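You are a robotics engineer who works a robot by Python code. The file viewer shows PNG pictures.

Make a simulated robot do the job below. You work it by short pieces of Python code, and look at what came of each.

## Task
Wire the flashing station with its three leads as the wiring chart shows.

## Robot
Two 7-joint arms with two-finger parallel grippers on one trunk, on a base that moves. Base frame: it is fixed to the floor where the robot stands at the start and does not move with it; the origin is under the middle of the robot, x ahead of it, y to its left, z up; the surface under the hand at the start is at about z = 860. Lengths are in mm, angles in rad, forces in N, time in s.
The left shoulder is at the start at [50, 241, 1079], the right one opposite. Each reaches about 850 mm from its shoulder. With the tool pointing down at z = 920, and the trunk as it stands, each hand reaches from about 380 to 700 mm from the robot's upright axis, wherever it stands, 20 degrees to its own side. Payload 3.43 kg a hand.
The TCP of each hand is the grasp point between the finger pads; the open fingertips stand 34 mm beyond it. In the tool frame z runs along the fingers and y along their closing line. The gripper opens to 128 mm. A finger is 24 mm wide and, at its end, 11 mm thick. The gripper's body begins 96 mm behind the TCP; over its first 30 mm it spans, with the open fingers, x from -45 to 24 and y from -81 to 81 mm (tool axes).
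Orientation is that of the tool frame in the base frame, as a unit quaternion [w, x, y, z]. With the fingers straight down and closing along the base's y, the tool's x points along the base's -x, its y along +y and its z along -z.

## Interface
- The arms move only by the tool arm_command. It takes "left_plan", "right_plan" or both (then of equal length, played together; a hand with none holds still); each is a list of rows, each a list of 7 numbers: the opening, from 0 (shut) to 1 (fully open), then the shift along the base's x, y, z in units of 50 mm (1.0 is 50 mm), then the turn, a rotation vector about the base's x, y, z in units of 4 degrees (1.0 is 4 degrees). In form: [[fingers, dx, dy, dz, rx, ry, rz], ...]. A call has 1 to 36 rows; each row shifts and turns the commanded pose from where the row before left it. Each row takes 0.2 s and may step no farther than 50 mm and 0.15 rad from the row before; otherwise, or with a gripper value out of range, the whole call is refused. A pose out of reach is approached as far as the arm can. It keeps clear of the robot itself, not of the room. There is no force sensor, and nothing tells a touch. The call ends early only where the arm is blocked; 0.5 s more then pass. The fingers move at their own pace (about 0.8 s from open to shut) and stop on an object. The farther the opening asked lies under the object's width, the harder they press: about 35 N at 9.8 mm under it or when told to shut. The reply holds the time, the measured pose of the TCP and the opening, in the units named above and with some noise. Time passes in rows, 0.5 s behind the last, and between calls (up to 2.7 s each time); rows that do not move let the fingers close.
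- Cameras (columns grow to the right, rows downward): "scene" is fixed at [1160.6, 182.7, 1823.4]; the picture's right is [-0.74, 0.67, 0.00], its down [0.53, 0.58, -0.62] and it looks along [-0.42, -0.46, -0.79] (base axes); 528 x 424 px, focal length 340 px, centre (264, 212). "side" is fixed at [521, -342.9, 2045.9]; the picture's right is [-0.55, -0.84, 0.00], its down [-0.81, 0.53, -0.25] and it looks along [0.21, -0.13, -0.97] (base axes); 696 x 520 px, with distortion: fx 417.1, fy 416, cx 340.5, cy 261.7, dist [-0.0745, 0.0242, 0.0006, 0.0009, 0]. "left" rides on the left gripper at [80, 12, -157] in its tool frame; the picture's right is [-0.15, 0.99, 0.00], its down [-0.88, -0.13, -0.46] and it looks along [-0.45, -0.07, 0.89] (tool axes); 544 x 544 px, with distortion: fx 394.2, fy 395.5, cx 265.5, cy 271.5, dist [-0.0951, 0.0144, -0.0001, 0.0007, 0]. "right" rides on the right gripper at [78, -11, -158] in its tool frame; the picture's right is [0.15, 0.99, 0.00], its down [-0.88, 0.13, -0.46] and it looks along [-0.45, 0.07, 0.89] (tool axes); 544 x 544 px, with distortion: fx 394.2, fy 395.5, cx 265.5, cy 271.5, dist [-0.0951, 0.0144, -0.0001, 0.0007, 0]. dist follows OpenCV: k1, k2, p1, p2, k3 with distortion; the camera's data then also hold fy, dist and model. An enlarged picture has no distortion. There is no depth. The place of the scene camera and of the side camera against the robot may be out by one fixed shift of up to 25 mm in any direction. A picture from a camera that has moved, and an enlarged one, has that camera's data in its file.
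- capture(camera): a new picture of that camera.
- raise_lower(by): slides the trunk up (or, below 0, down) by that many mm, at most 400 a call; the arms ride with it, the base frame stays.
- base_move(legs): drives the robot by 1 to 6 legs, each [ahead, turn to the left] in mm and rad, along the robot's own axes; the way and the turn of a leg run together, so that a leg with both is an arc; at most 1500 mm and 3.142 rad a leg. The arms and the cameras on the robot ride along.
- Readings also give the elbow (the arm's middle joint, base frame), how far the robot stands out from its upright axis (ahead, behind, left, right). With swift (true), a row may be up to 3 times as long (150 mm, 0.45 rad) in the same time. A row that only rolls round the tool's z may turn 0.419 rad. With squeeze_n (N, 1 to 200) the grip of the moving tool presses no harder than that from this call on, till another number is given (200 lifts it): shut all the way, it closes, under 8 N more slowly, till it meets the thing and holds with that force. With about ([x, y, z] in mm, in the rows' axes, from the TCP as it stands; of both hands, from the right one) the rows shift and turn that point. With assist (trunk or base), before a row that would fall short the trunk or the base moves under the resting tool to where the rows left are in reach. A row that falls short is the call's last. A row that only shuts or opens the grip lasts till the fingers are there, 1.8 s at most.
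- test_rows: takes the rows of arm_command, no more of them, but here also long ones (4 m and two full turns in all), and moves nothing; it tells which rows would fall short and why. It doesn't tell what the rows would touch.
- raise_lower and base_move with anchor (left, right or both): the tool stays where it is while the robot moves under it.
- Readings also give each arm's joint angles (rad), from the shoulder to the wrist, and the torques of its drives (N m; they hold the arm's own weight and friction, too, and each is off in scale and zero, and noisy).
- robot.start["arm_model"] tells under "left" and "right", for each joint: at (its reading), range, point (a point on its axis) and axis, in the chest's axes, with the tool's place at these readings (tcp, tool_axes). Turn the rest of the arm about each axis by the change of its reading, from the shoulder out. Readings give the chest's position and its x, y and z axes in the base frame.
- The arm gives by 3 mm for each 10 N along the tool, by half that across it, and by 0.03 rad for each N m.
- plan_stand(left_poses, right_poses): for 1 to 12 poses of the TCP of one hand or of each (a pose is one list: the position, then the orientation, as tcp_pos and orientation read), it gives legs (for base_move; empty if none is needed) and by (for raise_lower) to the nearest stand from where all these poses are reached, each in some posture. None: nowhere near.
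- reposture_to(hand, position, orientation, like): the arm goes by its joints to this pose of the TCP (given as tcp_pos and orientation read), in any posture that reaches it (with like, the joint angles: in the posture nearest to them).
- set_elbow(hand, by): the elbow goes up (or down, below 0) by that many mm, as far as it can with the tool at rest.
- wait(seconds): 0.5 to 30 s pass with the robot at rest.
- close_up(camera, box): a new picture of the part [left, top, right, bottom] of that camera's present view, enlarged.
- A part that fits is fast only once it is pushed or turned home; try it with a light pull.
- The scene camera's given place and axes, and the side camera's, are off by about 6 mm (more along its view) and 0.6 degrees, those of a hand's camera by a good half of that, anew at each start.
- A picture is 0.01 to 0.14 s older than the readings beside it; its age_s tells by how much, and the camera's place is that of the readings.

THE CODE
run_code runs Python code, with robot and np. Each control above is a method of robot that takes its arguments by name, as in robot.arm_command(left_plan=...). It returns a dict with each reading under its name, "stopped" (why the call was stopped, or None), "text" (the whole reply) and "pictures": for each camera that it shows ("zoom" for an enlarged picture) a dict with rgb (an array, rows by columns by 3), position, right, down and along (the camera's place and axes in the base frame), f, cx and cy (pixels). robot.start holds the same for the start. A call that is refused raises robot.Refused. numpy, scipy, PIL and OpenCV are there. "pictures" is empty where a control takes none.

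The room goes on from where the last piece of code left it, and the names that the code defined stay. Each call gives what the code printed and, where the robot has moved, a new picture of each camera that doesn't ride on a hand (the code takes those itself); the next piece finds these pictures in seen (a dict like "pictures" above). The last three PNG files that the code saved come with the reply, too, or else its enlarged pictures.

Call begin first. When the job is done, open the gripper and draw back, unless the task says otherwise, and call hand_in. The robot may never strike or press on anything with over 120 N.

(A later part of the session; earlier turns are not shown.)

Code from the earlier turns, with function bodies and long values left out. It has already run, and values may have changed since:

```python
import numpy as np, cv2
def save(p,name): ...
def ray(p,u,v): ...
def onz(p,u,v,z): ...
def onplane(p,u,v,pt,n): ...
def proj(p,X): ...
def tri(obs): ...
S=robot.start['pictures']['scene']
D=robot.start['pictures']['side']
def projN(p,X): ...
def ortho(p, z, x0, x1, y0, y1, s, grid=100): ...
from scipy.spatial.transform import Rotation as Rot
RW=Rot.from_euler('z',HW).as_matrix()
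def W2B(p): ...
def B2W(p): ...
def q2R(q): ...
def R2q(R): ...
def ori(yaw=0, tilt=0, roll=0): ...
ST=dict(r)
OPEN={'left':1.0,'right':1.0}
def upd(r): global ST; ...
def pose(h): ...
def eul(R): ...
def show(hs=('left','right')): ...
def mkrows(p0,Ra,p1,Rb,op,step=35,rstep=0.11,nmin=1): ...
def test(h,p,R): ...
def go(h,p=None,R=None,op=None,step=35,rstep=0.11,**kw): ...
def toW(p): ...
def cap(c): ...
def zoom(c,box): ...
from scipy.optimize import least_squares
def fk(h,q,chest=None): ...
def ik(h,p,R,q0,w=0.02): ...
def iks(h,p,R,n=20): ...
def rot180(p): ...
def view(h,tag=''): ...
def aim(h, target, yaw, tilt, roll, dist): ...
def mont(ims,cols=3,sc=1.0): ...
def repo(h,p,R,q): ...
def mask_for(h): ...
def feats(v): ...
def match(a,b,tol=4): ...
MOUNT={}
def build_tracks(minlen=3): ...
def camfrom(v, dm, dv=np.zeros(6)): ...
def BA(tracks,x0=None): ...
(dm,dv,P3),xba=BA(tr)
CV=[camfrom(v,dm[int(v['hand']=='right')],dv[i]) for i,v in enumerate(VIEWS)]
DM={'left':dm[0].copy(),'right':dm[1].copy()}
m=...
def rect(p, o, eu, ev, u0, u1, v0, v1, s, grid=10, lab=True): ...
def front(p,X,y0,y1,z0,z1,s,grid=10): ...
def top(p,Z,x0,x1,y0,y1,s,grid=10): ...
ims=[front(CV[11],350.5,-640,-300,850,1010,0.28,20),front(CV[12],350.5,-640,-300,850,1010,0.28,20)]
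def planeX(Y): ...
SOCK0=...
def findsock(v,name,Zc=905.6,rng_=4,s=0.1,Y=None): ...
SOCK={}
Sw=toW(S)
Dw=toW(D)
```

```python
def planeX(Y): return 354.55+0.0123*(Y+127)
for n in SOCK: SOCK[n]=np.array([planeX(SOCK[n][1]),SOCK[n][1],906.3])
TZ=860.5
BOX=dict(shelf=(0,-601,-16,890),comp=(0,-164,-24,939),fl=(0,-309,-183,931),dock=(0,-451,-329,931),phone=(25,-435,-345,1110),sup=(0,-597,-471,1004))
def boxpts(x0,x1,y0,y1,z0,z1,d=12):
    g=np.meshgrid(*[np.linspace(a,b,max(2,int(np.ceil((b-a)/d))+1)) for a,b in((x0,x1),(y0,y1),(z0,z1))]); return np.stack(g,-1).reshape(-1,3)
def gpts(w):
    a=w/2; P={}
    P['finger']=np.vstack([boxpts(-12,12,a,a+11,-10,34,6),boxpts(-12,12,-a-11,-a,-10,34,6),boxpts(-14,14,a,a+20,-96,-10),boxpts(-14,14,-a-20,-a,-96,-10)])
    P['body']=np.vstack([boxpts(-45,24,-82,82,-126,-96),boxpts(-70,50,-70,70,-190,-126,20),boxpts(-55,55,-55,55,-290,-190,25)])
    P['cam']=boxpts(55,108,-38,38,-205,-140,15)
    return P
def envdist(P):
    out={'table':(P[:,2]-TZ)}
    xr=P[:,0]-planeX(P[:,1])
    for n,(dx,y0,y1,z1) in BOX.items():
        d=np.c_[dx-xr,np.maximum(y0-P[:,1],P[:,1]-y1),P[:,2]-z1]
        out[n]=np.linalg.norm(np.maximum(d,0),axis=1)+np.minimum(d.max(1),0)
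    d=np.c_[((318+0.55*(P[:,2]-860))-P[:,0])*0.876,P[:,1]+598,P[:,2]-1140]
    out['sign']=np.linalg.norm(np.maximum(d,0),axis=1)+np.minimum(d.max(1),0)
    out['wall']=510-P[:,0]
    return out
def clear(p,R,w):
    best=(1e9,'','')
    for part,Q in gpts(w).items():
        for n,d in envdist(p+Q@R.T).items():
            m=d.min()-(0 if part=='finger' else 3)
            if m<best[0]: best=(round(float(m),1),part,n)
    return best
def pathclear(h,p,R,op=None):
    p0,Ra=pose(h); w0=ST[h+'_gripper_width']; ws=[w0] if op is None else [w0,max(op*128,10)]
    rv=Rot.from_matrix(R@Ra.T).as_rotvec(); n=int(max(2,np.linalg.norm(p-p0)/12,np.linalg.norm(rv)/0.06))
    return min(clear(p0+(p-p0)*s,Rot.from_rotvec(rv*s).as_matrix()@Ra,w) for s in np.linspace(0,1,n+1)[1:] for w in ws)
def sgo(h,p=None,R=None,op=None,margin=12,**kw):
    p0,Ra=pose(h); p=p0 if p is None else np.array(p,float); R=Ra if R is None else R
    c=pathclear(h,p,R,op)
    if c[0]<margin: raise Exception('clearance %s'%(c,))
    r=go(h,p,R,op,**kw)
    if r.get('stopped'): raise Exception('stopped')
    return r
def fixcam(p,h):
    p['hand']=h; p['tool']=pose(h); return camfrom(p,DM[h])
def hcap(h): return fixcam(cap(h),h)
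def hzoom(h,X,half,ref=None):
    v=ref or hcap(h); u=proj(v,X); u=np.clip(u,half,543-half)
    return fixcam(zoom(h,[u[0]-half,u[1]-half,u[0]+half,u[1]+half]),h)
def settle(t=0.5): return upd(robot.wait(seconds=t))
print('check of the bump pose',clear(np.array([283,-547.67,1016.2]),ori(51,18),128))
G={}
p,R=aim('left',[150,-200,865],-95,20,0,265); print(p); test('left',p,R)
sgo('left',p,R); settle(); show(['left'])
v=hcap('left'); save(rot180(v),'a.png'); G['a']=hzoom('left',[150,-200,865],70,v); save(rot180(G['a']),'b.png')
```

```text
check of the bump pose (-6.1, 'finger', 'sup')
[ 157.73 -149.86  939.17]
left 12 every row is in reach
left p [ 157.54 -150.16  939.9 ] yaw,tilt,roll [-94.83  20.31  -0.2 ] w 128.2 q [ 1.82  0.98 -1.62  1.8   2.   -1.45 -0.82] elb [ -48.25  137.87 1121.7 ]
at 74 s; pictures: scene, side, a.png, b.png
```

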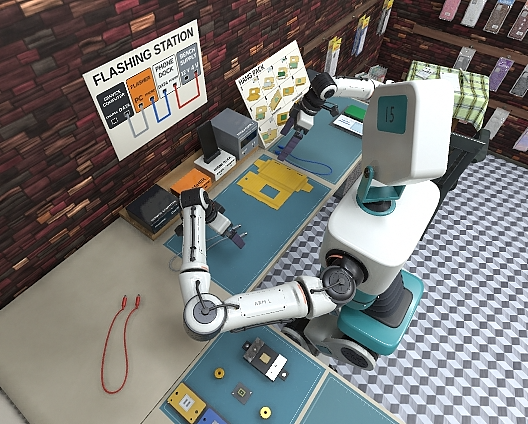

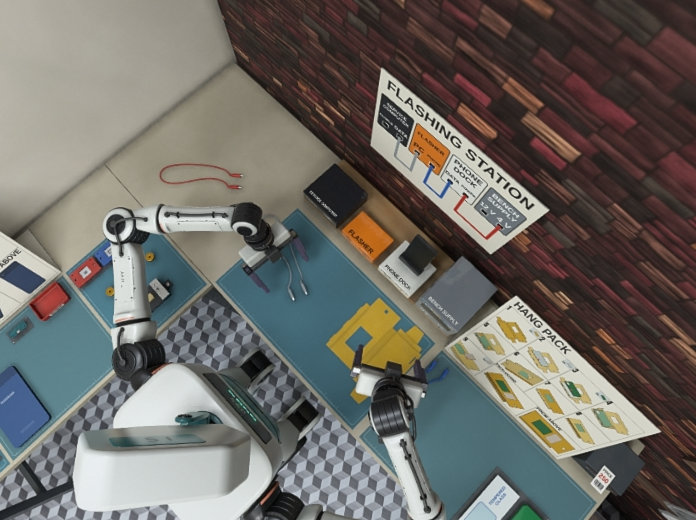

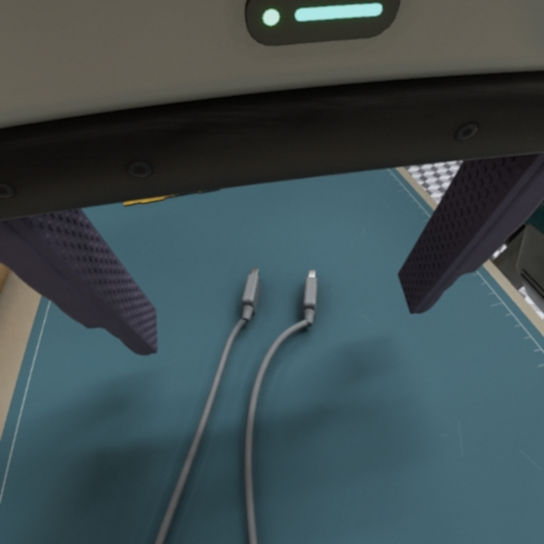

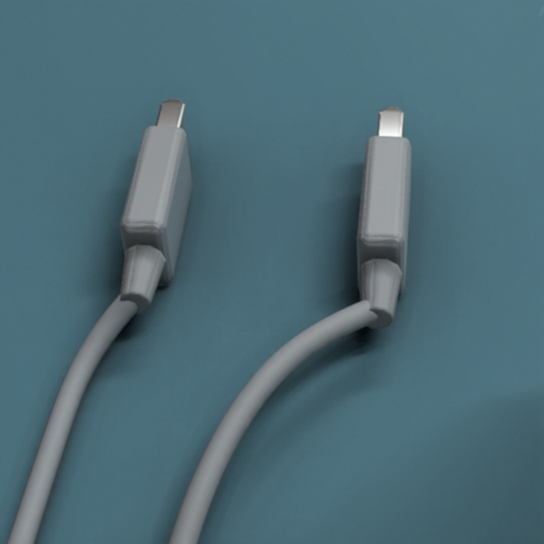

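```python
p,R=aim('left',[150,-200,865],-95,0,0,255); sgo('left',p,R); settle()
G['b']=hzoom('left',[150,-200,865],60)
p,R=aim('left',[150,-200,865],0,25,0,265); sgo('left',p,R); settle(); show(['left'])
G['c']=hzoom('left',[150,-200,865],60)
p,R=aim('left',[150,-200,865],45,25,0,275); test('left',p,R); print(p, pose('right')[0])
save(mont([rot180(G['b']),rot180(G['c'])],2),'a.png')
```

```text
left p [  91.74 -196.7   934.  ] yaw,tilt,roll [-0.17 24.94 -0.08] w 128.2 q [ 2.06  0.8  -1.77  2.42  1.47 -1.44  1.62] elb [ -27.39  101.74 1182.6 ]
left 8 every row is in reach
[ 101.78 -242.69  941.19] [ 170.18 -517.8  1057.4 ]
at 80 s; pictures: scene, side, a.png
```

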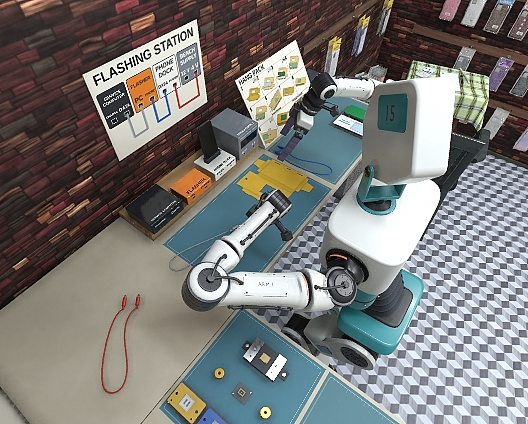

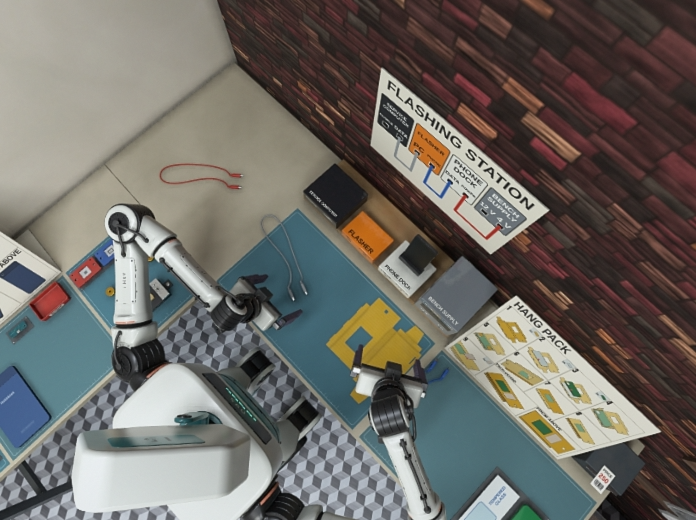

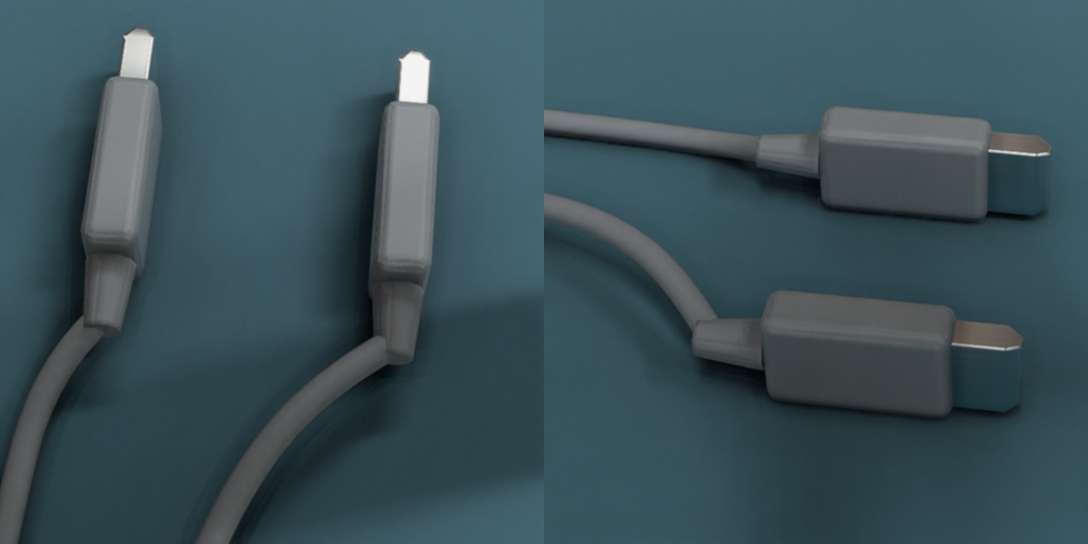

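```python
save(mont([top(G[k],876.5,115,195,-235,-155,0.15,10) for k in 'abc'],3),'a.png')
p,R=aim('right',[275,-665,865],0,10,0,265); print(p); sgo('right',p,R); settle(); show(['right'])
v=hcap('right'); save(rot180(v),'b.png'); G['d']=hzoom('right',[275,-665,865],70,v)
p,R=aim('right',[270,-665,865],-35,25,0,275); print(p,pathclear('right',p,R)); sgo('right',p,R); settle(); show(['right'])
G['e']=hzoom('right',[275,-665,865],70)
save(mont([rot180(G['d']),rot180(G['e'])],2),'c.png')
```

```text
[ 238.59 -668.05  947.09]
right p [ 237.9  -670.05  946.9 ] yaw,tilt,roll [-0.06  9.78 -0.03] w 127.1 q [ 1.79  0.97 -1.55  1.61  1.6  -1.62  0.64] elb [ -46.73 -835.58 1117.8 ]
[ 215.74 -631.37  941.67] (45.2, 'finger', 'table')
right p [ 216.37 -631.24  942.1 ] yaw,tilt,roll [-35.04  25.03  -0.02] w 127.1 q [ 1.83  0.9  -1.63  1.93  1.33 -1.67  1.61] elb [ -31.77 -819.7  1132.1 ]
at 84 s; pictures: scene, side, a.png, b.png, c.png
```

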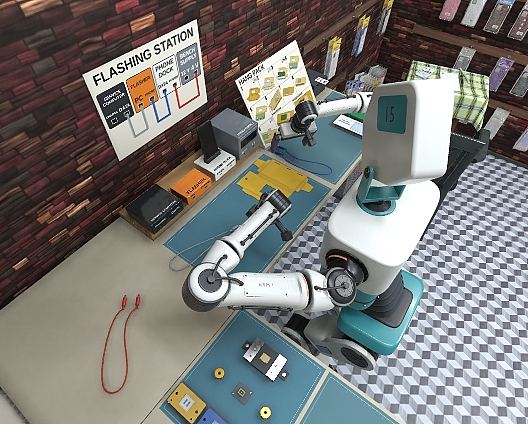

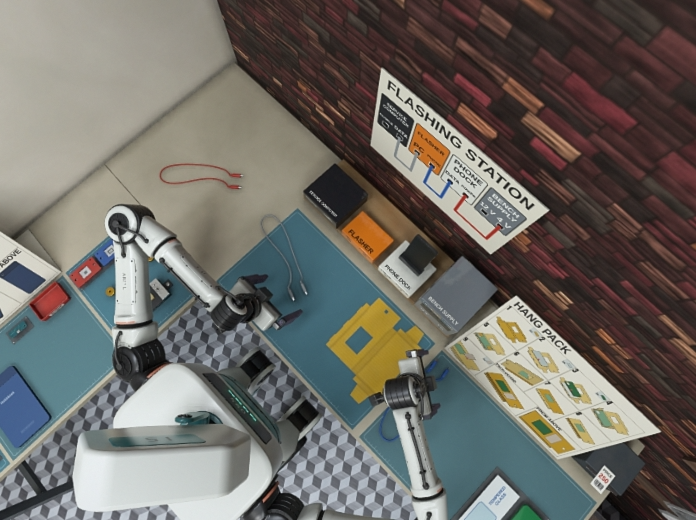

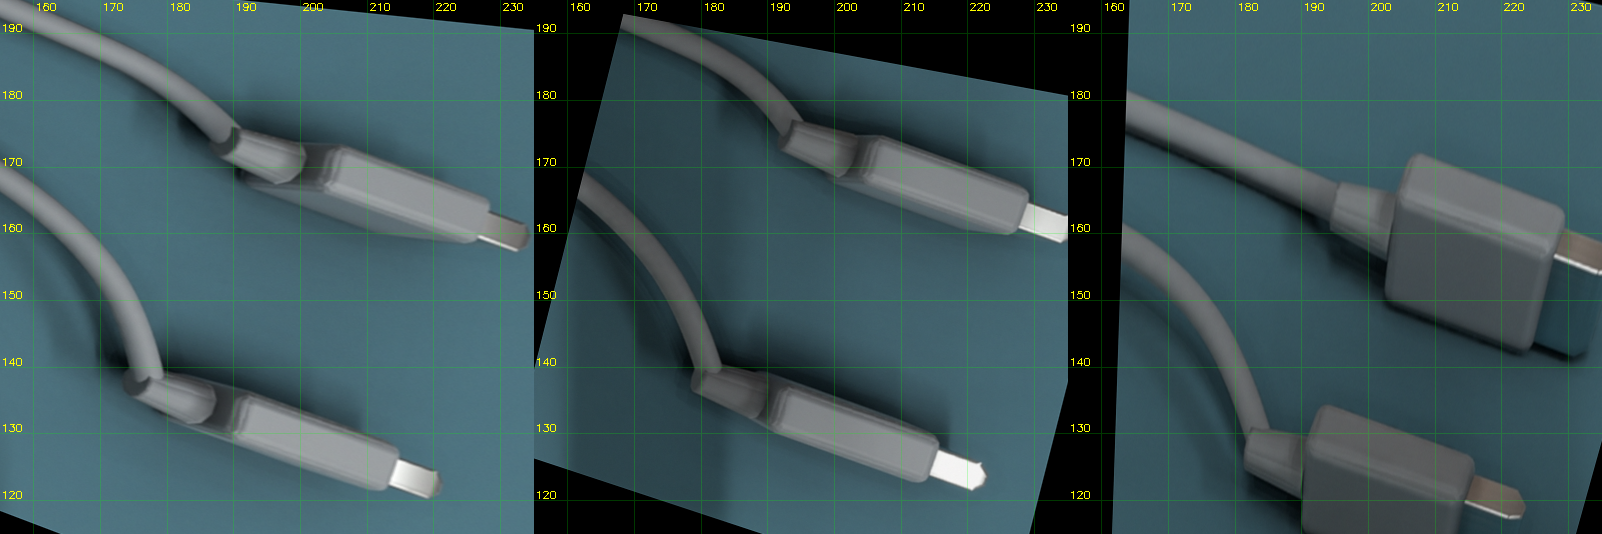

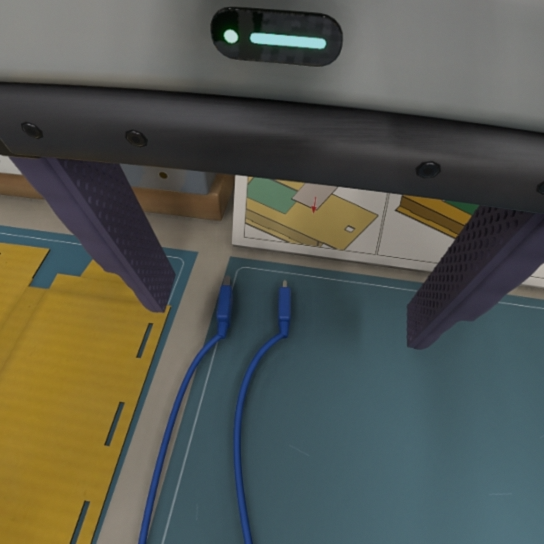

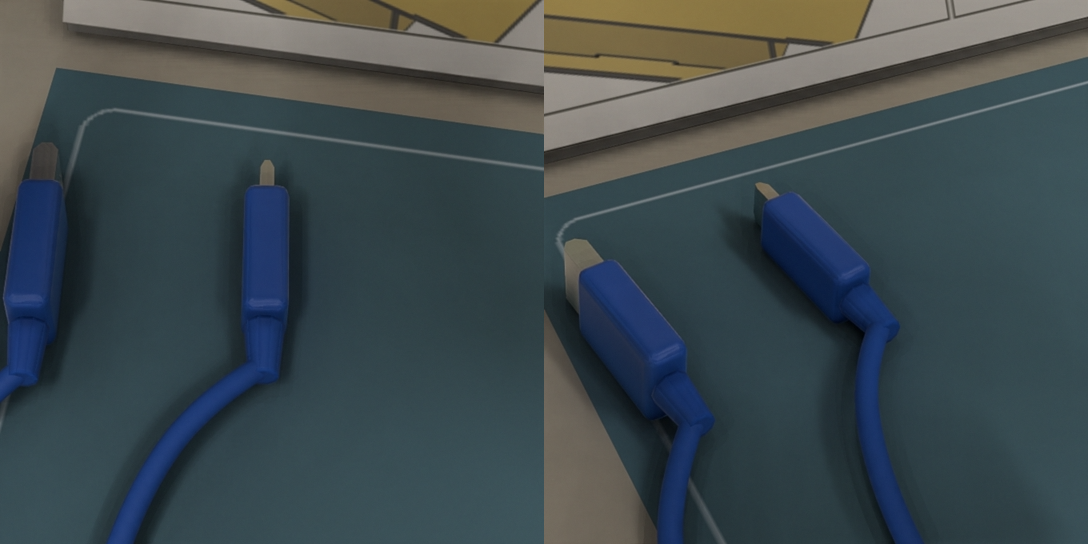

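```python
def toolrect(v,y,x0=-30,x1=30,z0=-10,z1=50,s=0.12,grid=10,tool=None):
    p,R=tool or v['tool']
    # right = -x (forward), up = -z
    return rect(v,p+R@np.array([0,y,0]),-R[:,0],-R[:,2],-x1,-x0,-z1,-z0,s,grid)
ims=[]
for h in ['left','right']:
    v=hcap(h); p,R=pose(h); w=ST[h+'_gripper_width']
    print(h,R.T@(v['position']-p))
    for sg in (1,-1):
        z=hzoom(h,p+R@np.array([0,sg*w/2,25]),60,v); ims.append(toolrect(z,sg*w/2))
save(mont(ims,2),'a.png')
```

```text
left [  71.46   13.73 -153.77]
right [  76.77   -7.8  -160.01]
at 84 s; pictures: a.png
```

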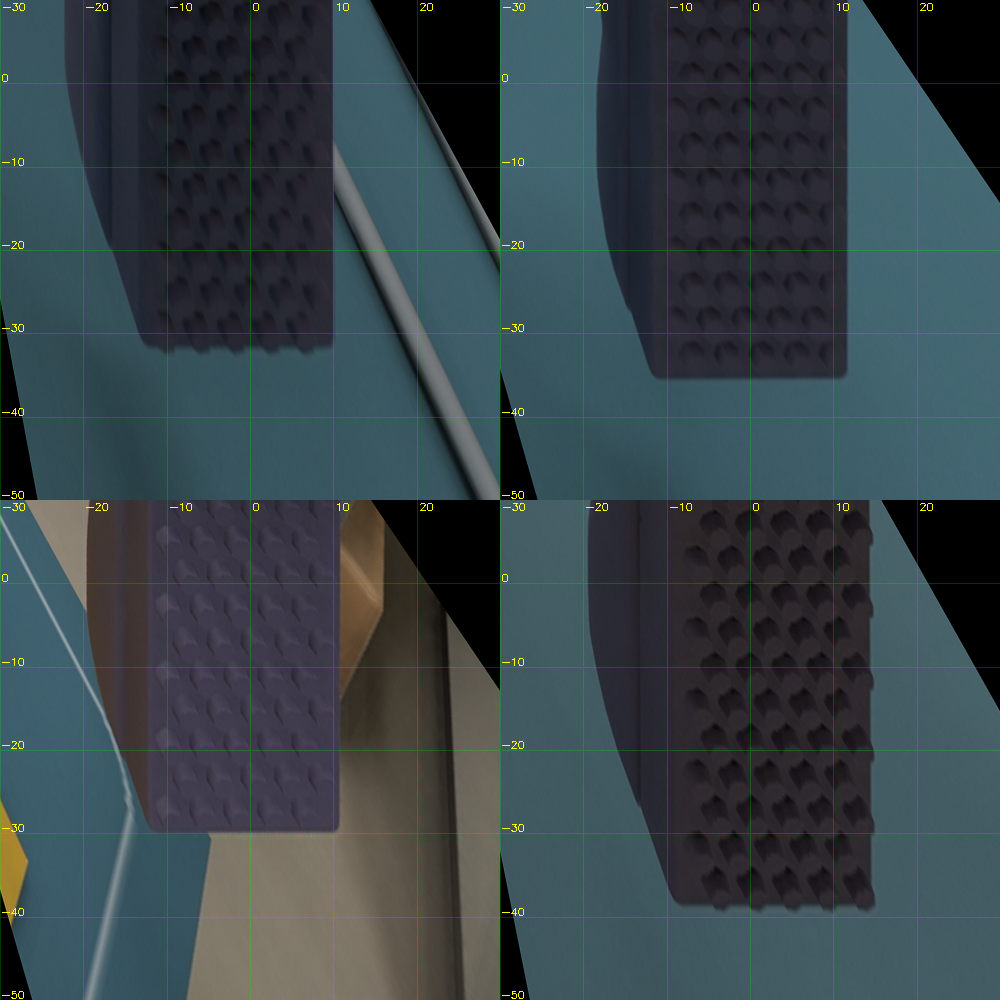

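```python
CAMT={}
for h in MOUNT:
    c,Rm=MOUNT[h]; CAMT[h]=(c+Rm@DM[h][:3],Rm@Rot.from_rotvec(DM[h][3:]).as_matrix())
AVG={}
def avgpose(n=3):
    ps={'left':[],'right':[]}
    for i in range(n):
        settle()
        for h in ps: ps[h].append(pose(h))
    for h in ps:
        p=np.mean([a for a,b in ps[h]],0); R=Rot.from_matrix(np.array([b for a,b in ps[h]])).mean().as_matrix()
        ST[h+'_tcp_pos']=W2B(p); ST[h+'_orientation']=R2q(RW@R)
    return ps
def fixcam(p,h):
    t,R=pose(h); c,Rm=CAMT[h]; q=dict(p); q['hand']=h; q['tool']=(t,R); q['position']=t+R@c; q['right'],q['down'],q['along']=(R@Rm).T; return q
def tcp(tip,R): return np.array(tip,float)-34*R[:,2]
def tipof(h): p,R=pose(h); return p+34*R[:,2]
def fine(h,p,R,tol=0.45,n=3,it=3):
    for k in range(it):
        avgpose(n); p0,Ra=pose(h)
        e=(p+34*R[:,2])-(p0+34*Ra[:,2]); a=np.degrees(Rot.from_matrix(R@Ra.T).magnitude())
        if (np.linalg.norm(e)<tol and a<0.4) or k==it-1: break
        if np.linalg.norm(e)>6: print('big error',e); break
        go(h,p,R)
    print(h,'fine err',e,round(a,2),'its',k)
GA=np.array([166.5,-216.3]); GB=np.array([129.4,-203.0]); mid=(GA+GB)/2
Rg=ori(-108,0)
sgo('left',tcp([*mid,915],Rg),Rg,op=0.0); fine('left',tcp([*mid,915],Rg),Rg)
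p,R=aim('right',[145,-215,872],62,40,0,350); print(p,pathclear('right',p,R)); test('right',p,R); show()
```

```text
left fine err [ 0.91 -0.22 -0.73] 0.12 its 2
[  82.37 -348.87  964.6 ] (46.2, 'finger', 'table')
right 16 every row is in reach
left p [ 147.03 -209.5   949.73] yaw,tilt,roll [-107.98   -0.11   -0.01] w 0.0 q [ 1.93  0.63 -1.67  1.8   1.87 -1.61 -0.71] elb [  10.31   59.65 1169.6 ]
right p [ 217.59 -630.33  942.33] yaw,tilt,roll [-35.04  25.03  -0.02] w 127.1 q [ 1.83  0.9  -1.63  1.94  1.33 -1.67  1.61] elb [ -32.88 -820.6  1127.5 ]
at 94 s; pictures: scene, side
```

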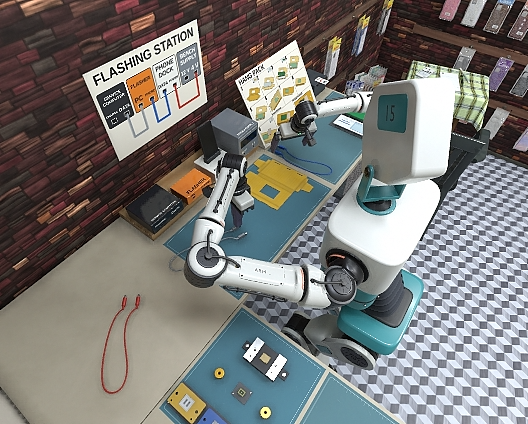

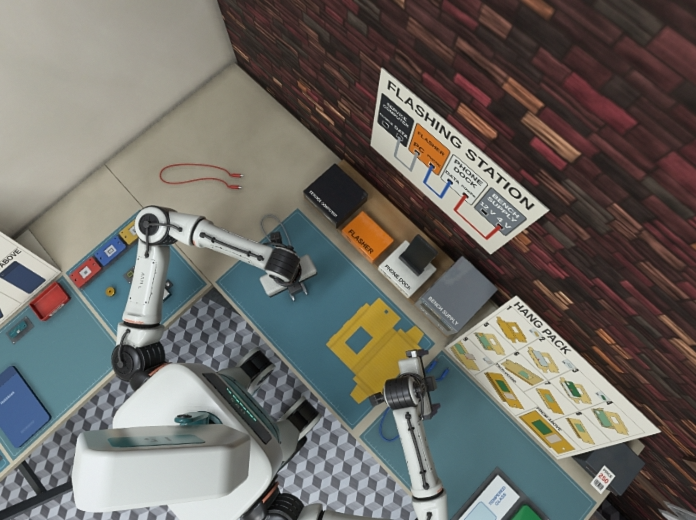

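```python
sgo('right',[150,-520,1000],ori(10,35))
p,R=aim('right',[145,-215,878],68,45,0,340); print(p); sgo('right',p,R); ps=avgpose(6); show()
print(np.array([a for a,b in ps['left']]))
v=hcap('right'); save(rot180(v),'a.png'); z=hzoom('right',[145,-215,885],50,v); G['f']=z
a=np.radians(-108); ax=np.array([np.cos(a),np.sin(a),0]); nl=np.array([-np.sin(a),np.cos(a),0])
im=rect(z,np.r_[mid,0]+12*ax,nl,[0,0,1],-45,45,850,935,0.12,10); save(im,'b.png'); print(tipof('left'),(tipof('left')[:2]-mid)@nl[:2])
```

```text
[  96.85 -352.91  953.5 ]
left p [ 147.1  -209.48  949.75] yaw,tilt,roll [-107.98   -0.11   -0.01] w 0.0 q [ 1.93  0.63 -1.67  1.8   1.88 -1.61 -0.71] elb [  13.24   58.53 1167.9 ]
right p [  96.66 -352.9   954.95] yaw,tilt,roll [68.   44.97  0.25] w 127.1 q [ 1.66  0.83 -1.5   2.3   1.45 -0.89  0.38] elb [ -13.56 -801.95 1098.4 ]
[[ 147.1  -209.48  949.7 ]
 [ 147.1  -209.48  949.7 ]
 [ 147.1  -209.48  949.7 ]
 [ 147.1  -209.48  949.8 ]
 [ 147.1  -209.48  949.8 ]
 [ 147.1  -209.48  949.8 ]]
[ 147.12 -209.41  915.75] -0.8671739167916438
at 102 s; pictures: scene, side, a.png, b.png
```

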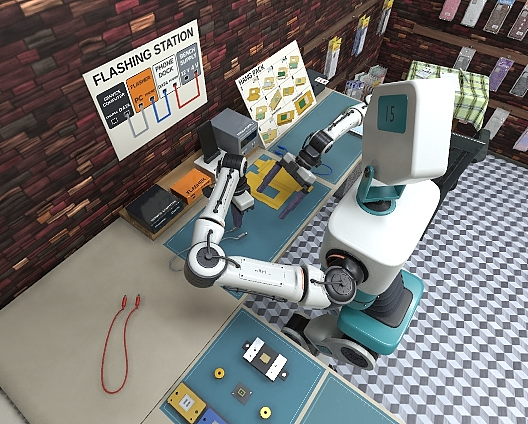

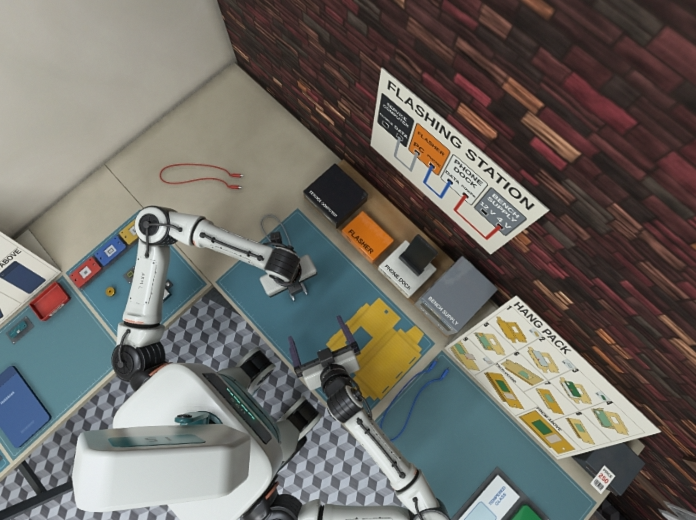

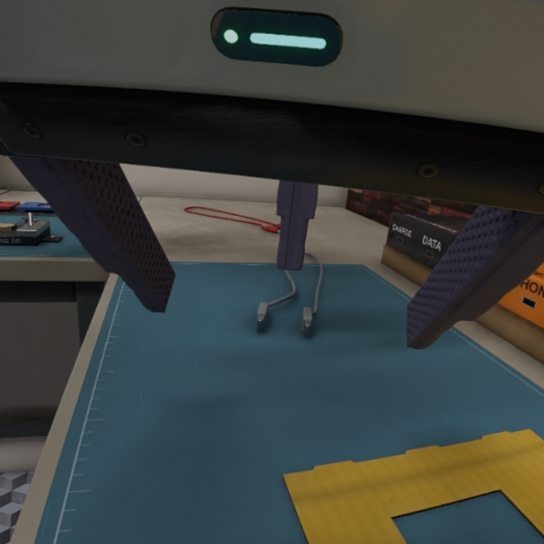

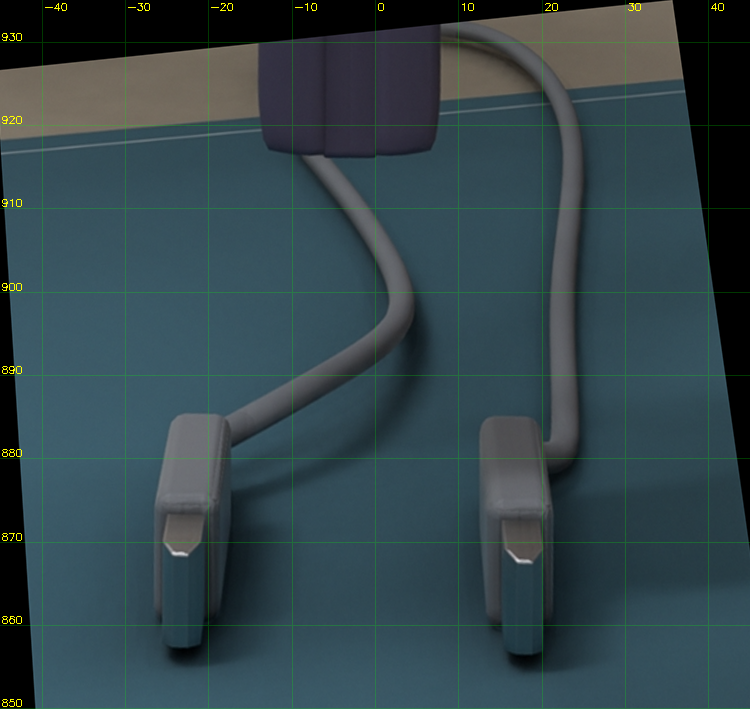

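```python
def rel(h,dp=(0,0,0),rv=(0,0,0),op=None,step=10,hold=0,**kw):
    if op is not None: OPEN[h]=op
    dp=RW@np.array(dp,float); rv=RW@np.array(rv,float)
    n=int(max(1,np.ceil(np.linalg.norm(dp)/step),np.ceil(np.linalg.norm(rv)/5)))
    rows=[[float(OPEN[h])]+list(map(float,dp/n/50))+list(map(float,rv/n/4))]*n+[[float(OPEN[h]),0,0,0,0,0,0]]*hold
    return upd(robot.arm_command(**{h+'_plan':rows},**kw))
def endview(): 
    z=hzoom('right',[145,-215,875],55); return rect(z,np.r_[mid,0]+12*ax,nl,[0,0,1],-55,55,845,905,0.15,10)
rel('left',[0.8,0,-43.2],step=8); print(tipof('left')); i1=endview()
rel('left',nl*16,step=2); print(tipof('left')); i2=endview()
save(np.vstack([i1,i2]),'a.png')
```

```text
[ 146.98 -208.57  873.3 ]
[ 163.38 -215.67  873.9 ]
at 105 s; pictures: scene, side, a.png
```

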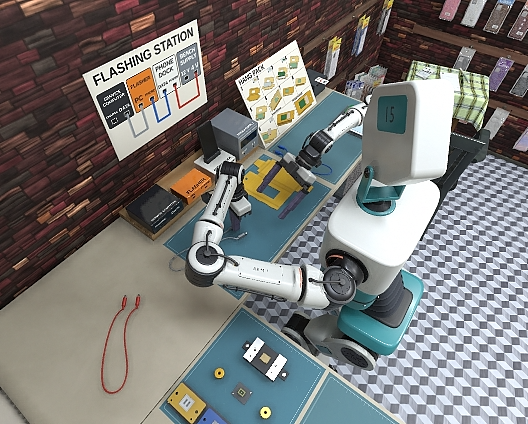

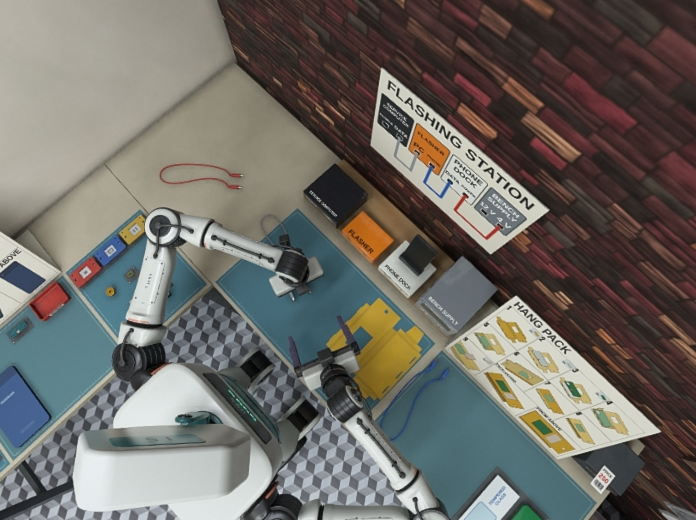

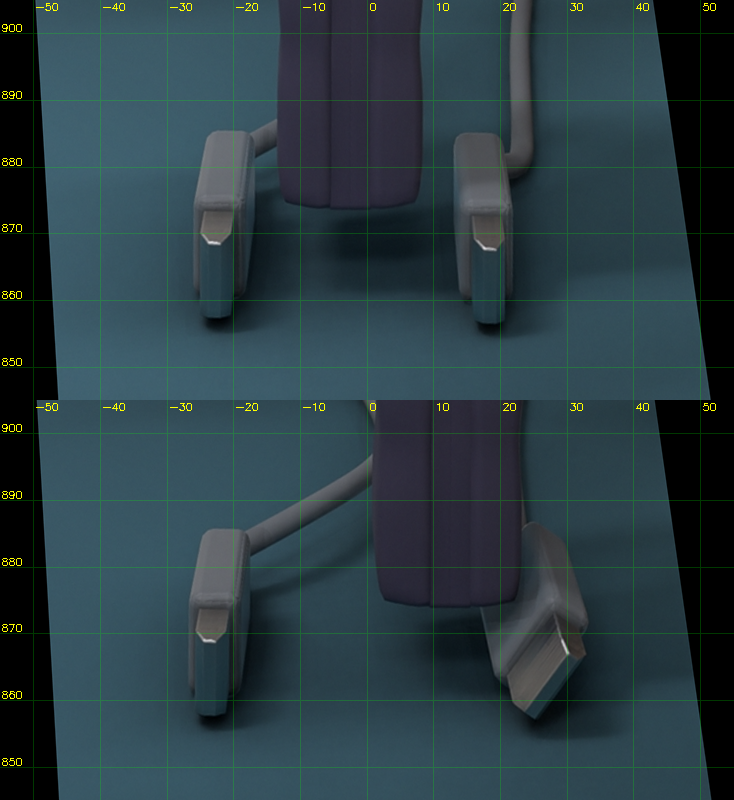

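```python
rel('left',nl*5+[0,0,-1.5],step=1.5); print(tipof('left')); i1=endview()
rel('left',nl*3+[0,0,-2.0],step=1.5); print(tipof('left')); i2=endview()
save(np.vstack([i1,i2]),'a.png')
```

```text
[ 166.94 -216.72  873.  ]
[ 170.96 -215.93  871.  ]
at 108 s; pictures: scene, side, a.png
```

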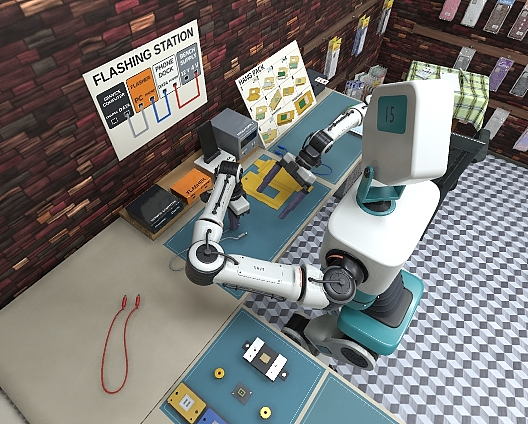

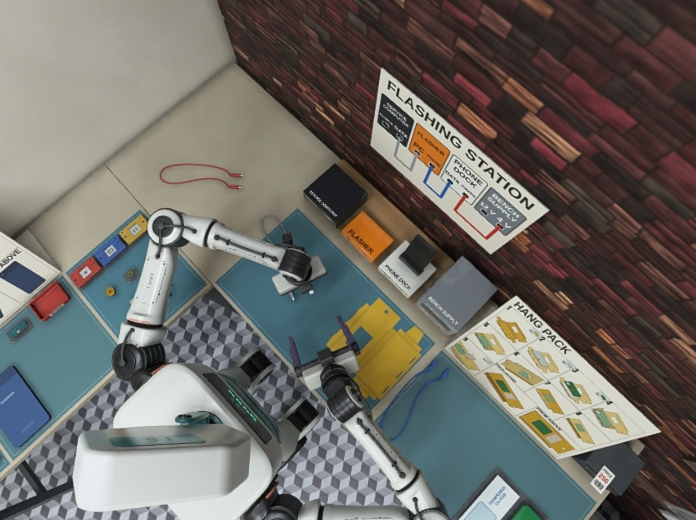

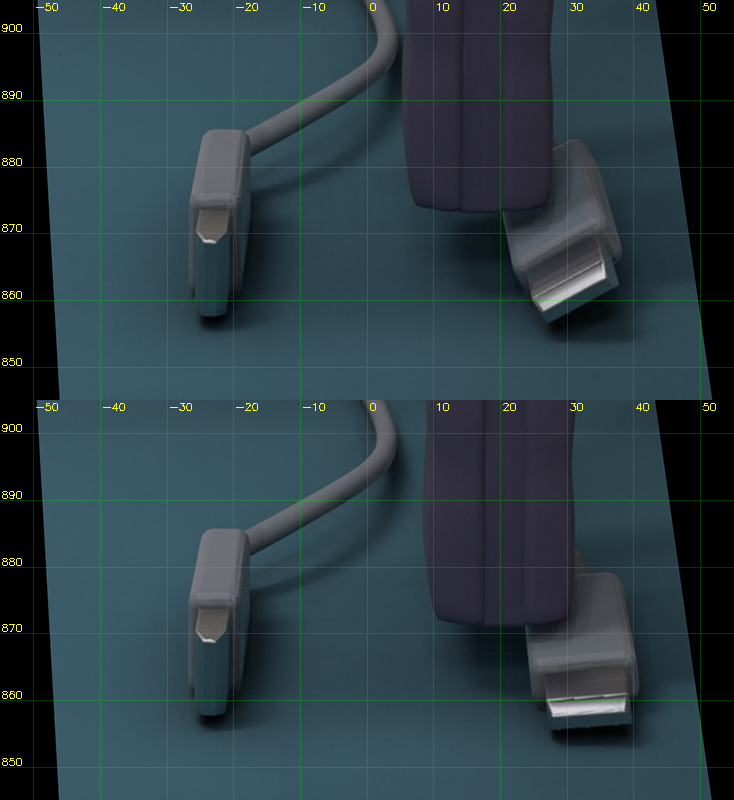

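```python
rel('left',-nl*24+[0,0,2.0],step=6); print(tipof('left'))
rel('left',-nl*16,step=2); i1=endview()
rel('left',-nl*5+[0,0,-1.5],step=1.5)
rel('left',-nl*3+[0,0,-1.5],step=1.5); print(tipof('left')); i2=endview()
rel('left',[0,0,25],step=8); i3=endview()
save(np.vstack([i1,i2,i3]),'a.png')
```

```text
[ 147.9 -210.4  870.9]
[ 124.45 -202.34  869.3 ]
at 115 s; pictures: scene, side, a.png
```

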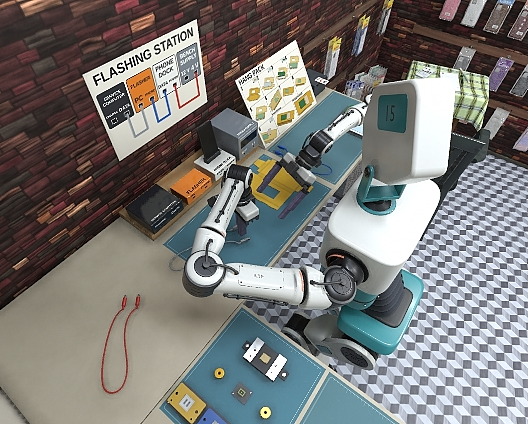

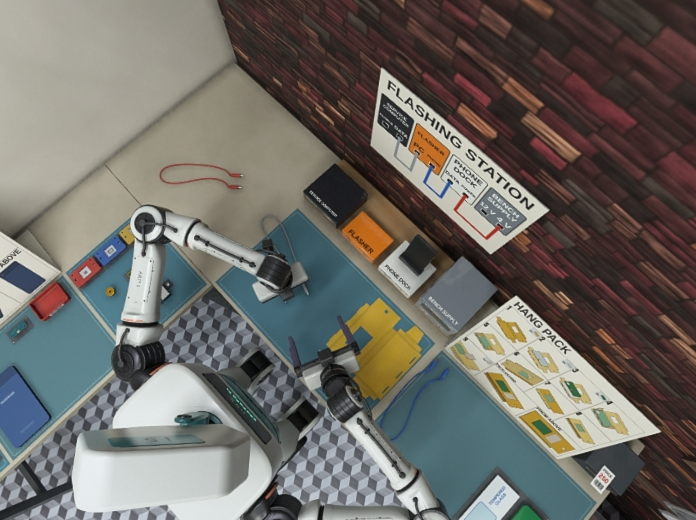

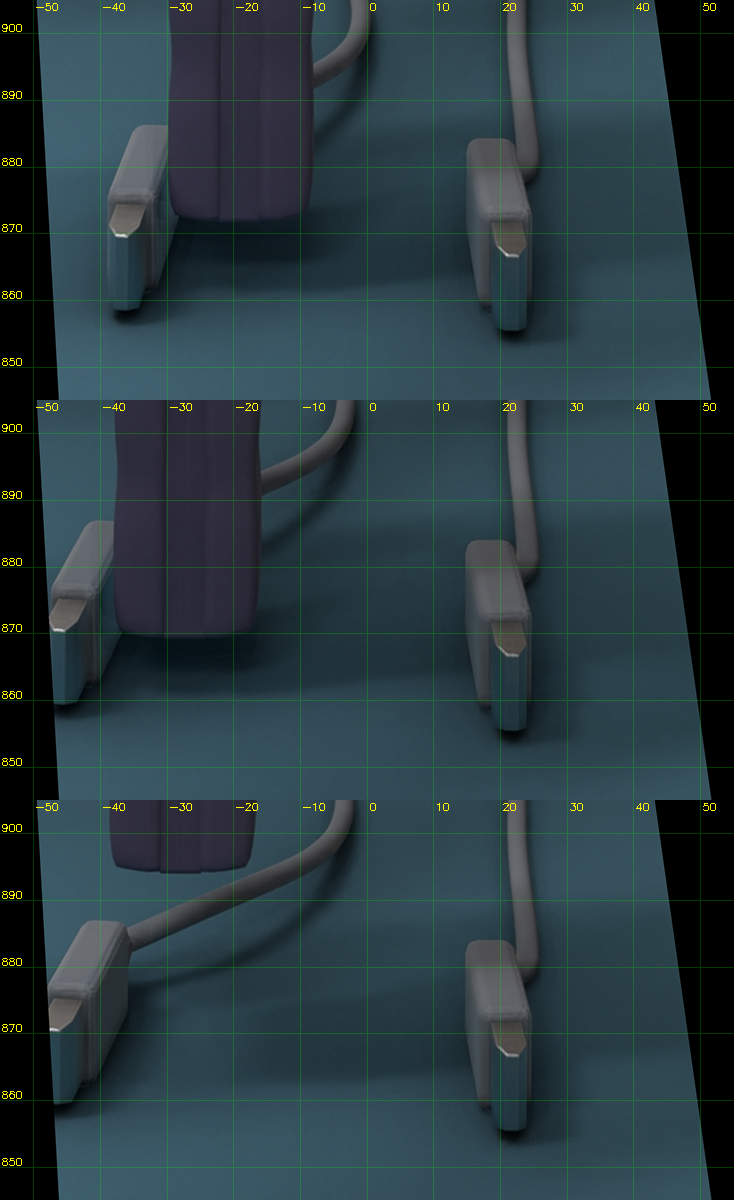

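```python
sgo('left',[170,-60,1040],ori(-60,15),op=1.0)
for k in range(3):
    settle(1.0); p=cap('left'); t,R=pose('left'); print(t,R.T@(p['position']-t))
lst=[([340,-380,890],55,25,0,370),([352,-400,905],15,25,20,350),([352,-400,905],5,35,-15,330),([352,-320,905],25,38,0,320),([352,-320,905],10,52,0,300),([300,-430,880],85,15,0,330),([320,-450,890],-30,25,0,330)]
ims=[]
for a in lst:
    p,R=aim('right',*a); print(p,pathclear('right',p,R))
    sgo('right',p,R,margin=20); settle()
    v=view('right'); ims.append(rot180(v))
save(mont(ims,4,0.6),'a.png'); show()
```

```text
[ 171.97  -62.46 1039.4 ] [  79.27   12.15 -158.72]
[ 171.97  -62.46 1039.4 ] [  79.27   12.15 -158.72]
[ 171.97  -62.46 1039.4 ] [  79.27   12.15 -158.72]
[ 270.63 -494.08 1031.24] (3.9, 'finger', 'sup')
Traceback (most recent call last):
  File "code32", line 9, in <module>
    sgo('right',p,R,margin=20); settle()
    ~~~^^^^^^^^^^^^^^^^^^^^^^^
  File "code23", line 38, in sgo
    if c[0]<margin: raise Exception('clearance %s'%(c,))
                    ^^^^^^^^^^^^^^^^^^^^^^^^^^^^^^^^^^^^
Exception: clearance (3.9, 'finger', 'sup')
at 120 s; pictures: scene, side
```

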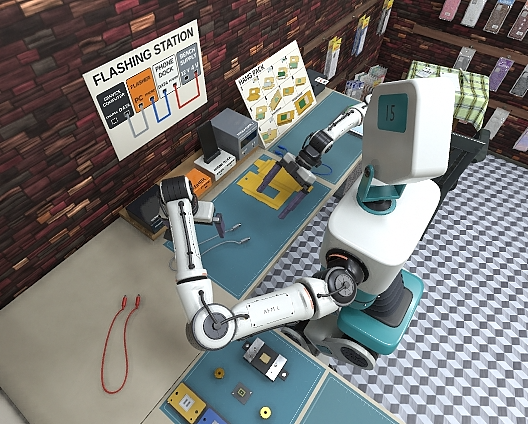

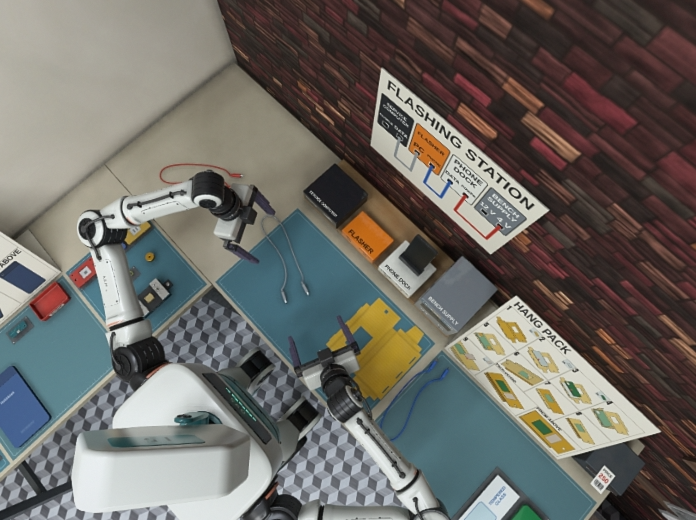

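```python
lst=[([310,-340,890],55,25,0,350),([340,-380,905],15,25,20,350),([352,-400,905],5,35,-15,330),([352,-320,905],25,38,0,320),([352,-320,905],10,52,0,300),([260,-400,870],85,15,0,310),([300,-450,890],-30,25,0,320)]
ims=[]
for a in lst:
    p,R=aim('right',*a); c=pathclear('right',p,R); print(p,c)
    if c[0]<20: continue
    sgo('right',p,R,margin=20); settle()
    v=view('right'); ims.append(rot180(v))
save(mont(ims,4,0.6),'a.png'); show()
```

```text
[ 248.16 -441.49 1017.64] (27.7, 'finger', 'sup')
[ 238.57 -459.72 1022.36] (29.6, 'finger', 'sup')
[ 228.69 -392.59  997.73] (73.0, 'finger', 'sup')
[ 247.3  -375.4   987.76] (58.1, 'finger', 'dock')
[ 239.   -344.9   951.22] (57.9, 'finger', 'dock')
[ 259.26 -470.74  984.44] (7.6, 'finger', 'sup')
[ 213.31 -406.84  997.25] (62.4, 'finger', 'table')
left p [ 172.08  -63.4  1038.4 ] yaw,tilt,roll [-60.31  15.24   0.01] w 127.8 q [ 2.08  1.07 -1.62  1.71  1.97 -1.67 -0.34] elb [ -86.66  154.98 1158.5 ]
right p [ 212.26 -404.31  997.2 ] yaw,tilt,roll [-30.19  25.2   -0.23] w 127.1 q [ 1.94  0.24 -1.59  1.61  1.51 -1.76  1.85] elb [  50.62 -646.18 1186.9 ]
at 132 s; pictures: scene, side, a.png
```

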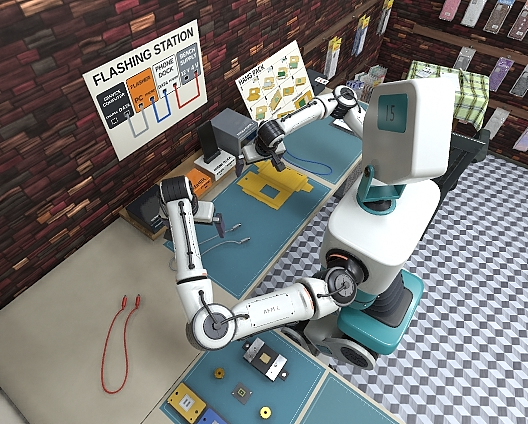

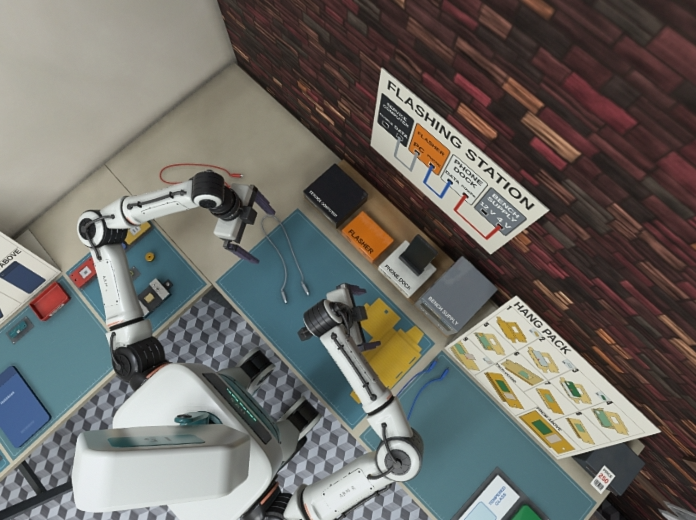

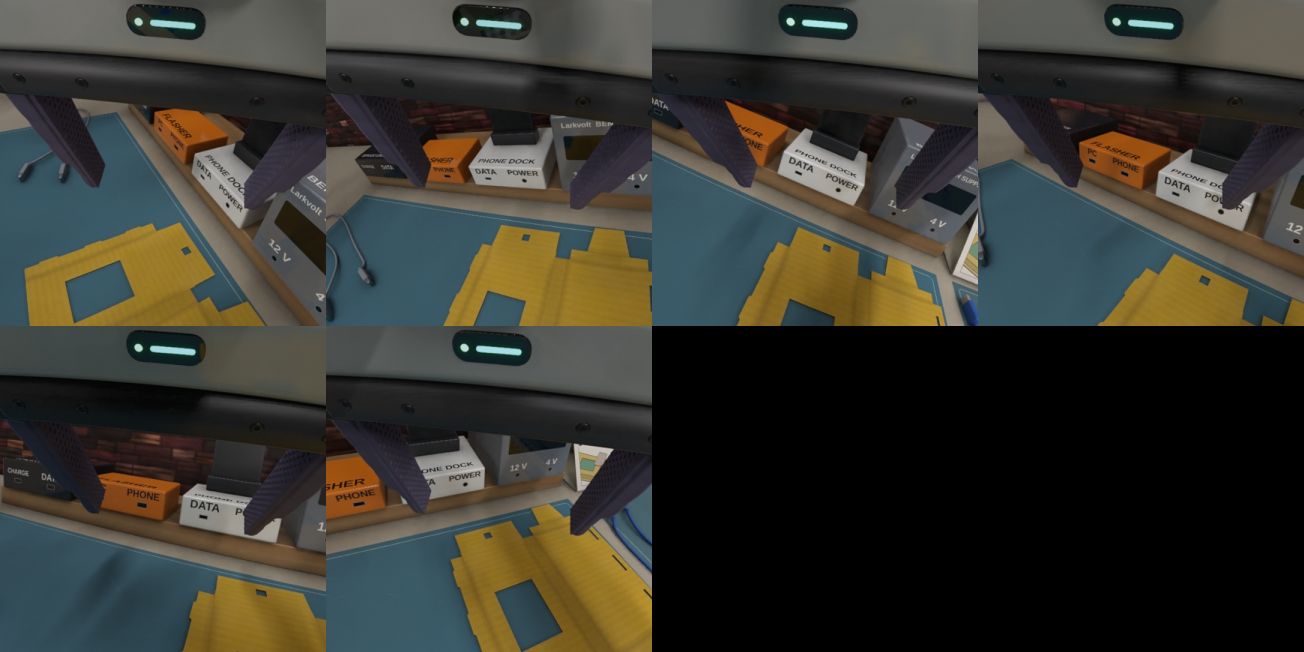

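```python
sgo('right',[150,-330,1010],ori(10,10),op=0.98); rel('right',op=1.0,hold=3); show()
FZ={};ims=[]
for h in ['left','right']:
    v=hcap(h); p,R=pose(h); w=ST[h+'_gripper_width']
    for sg in (1,-1):
        z=hzoom(h,p+R@np.array([0,sg*w/2,28]),45,v); FZ[h,sg]=(z,w); ims.append(toolrect(z,sg*w/2,-18,18,15,45,0.06,2))
save(mont(ims,2),'a.png')
```

```text
left p [ 172.08  -63.4  1038.4 ] yaw,tilt,roll [-60.31  15.24   0.01] w 127.8 q [ 2.08  1.07 -1.62  1.71  1.97 -1.67 -0.34] elb [ -86.66  154.98 1158.5 ]
right p [ 149.61 -332.49 1010.6 ] yaw,tilt,roll [10.2   9.96 -0.2 ] w 127.1 q [ 1.89  0.19 -1.42  1.59  1.72 -1.72  1.25] elb [  56.76 -627.54 1175.3 ]
at 135 s; pictures: scene, side, a.png
```

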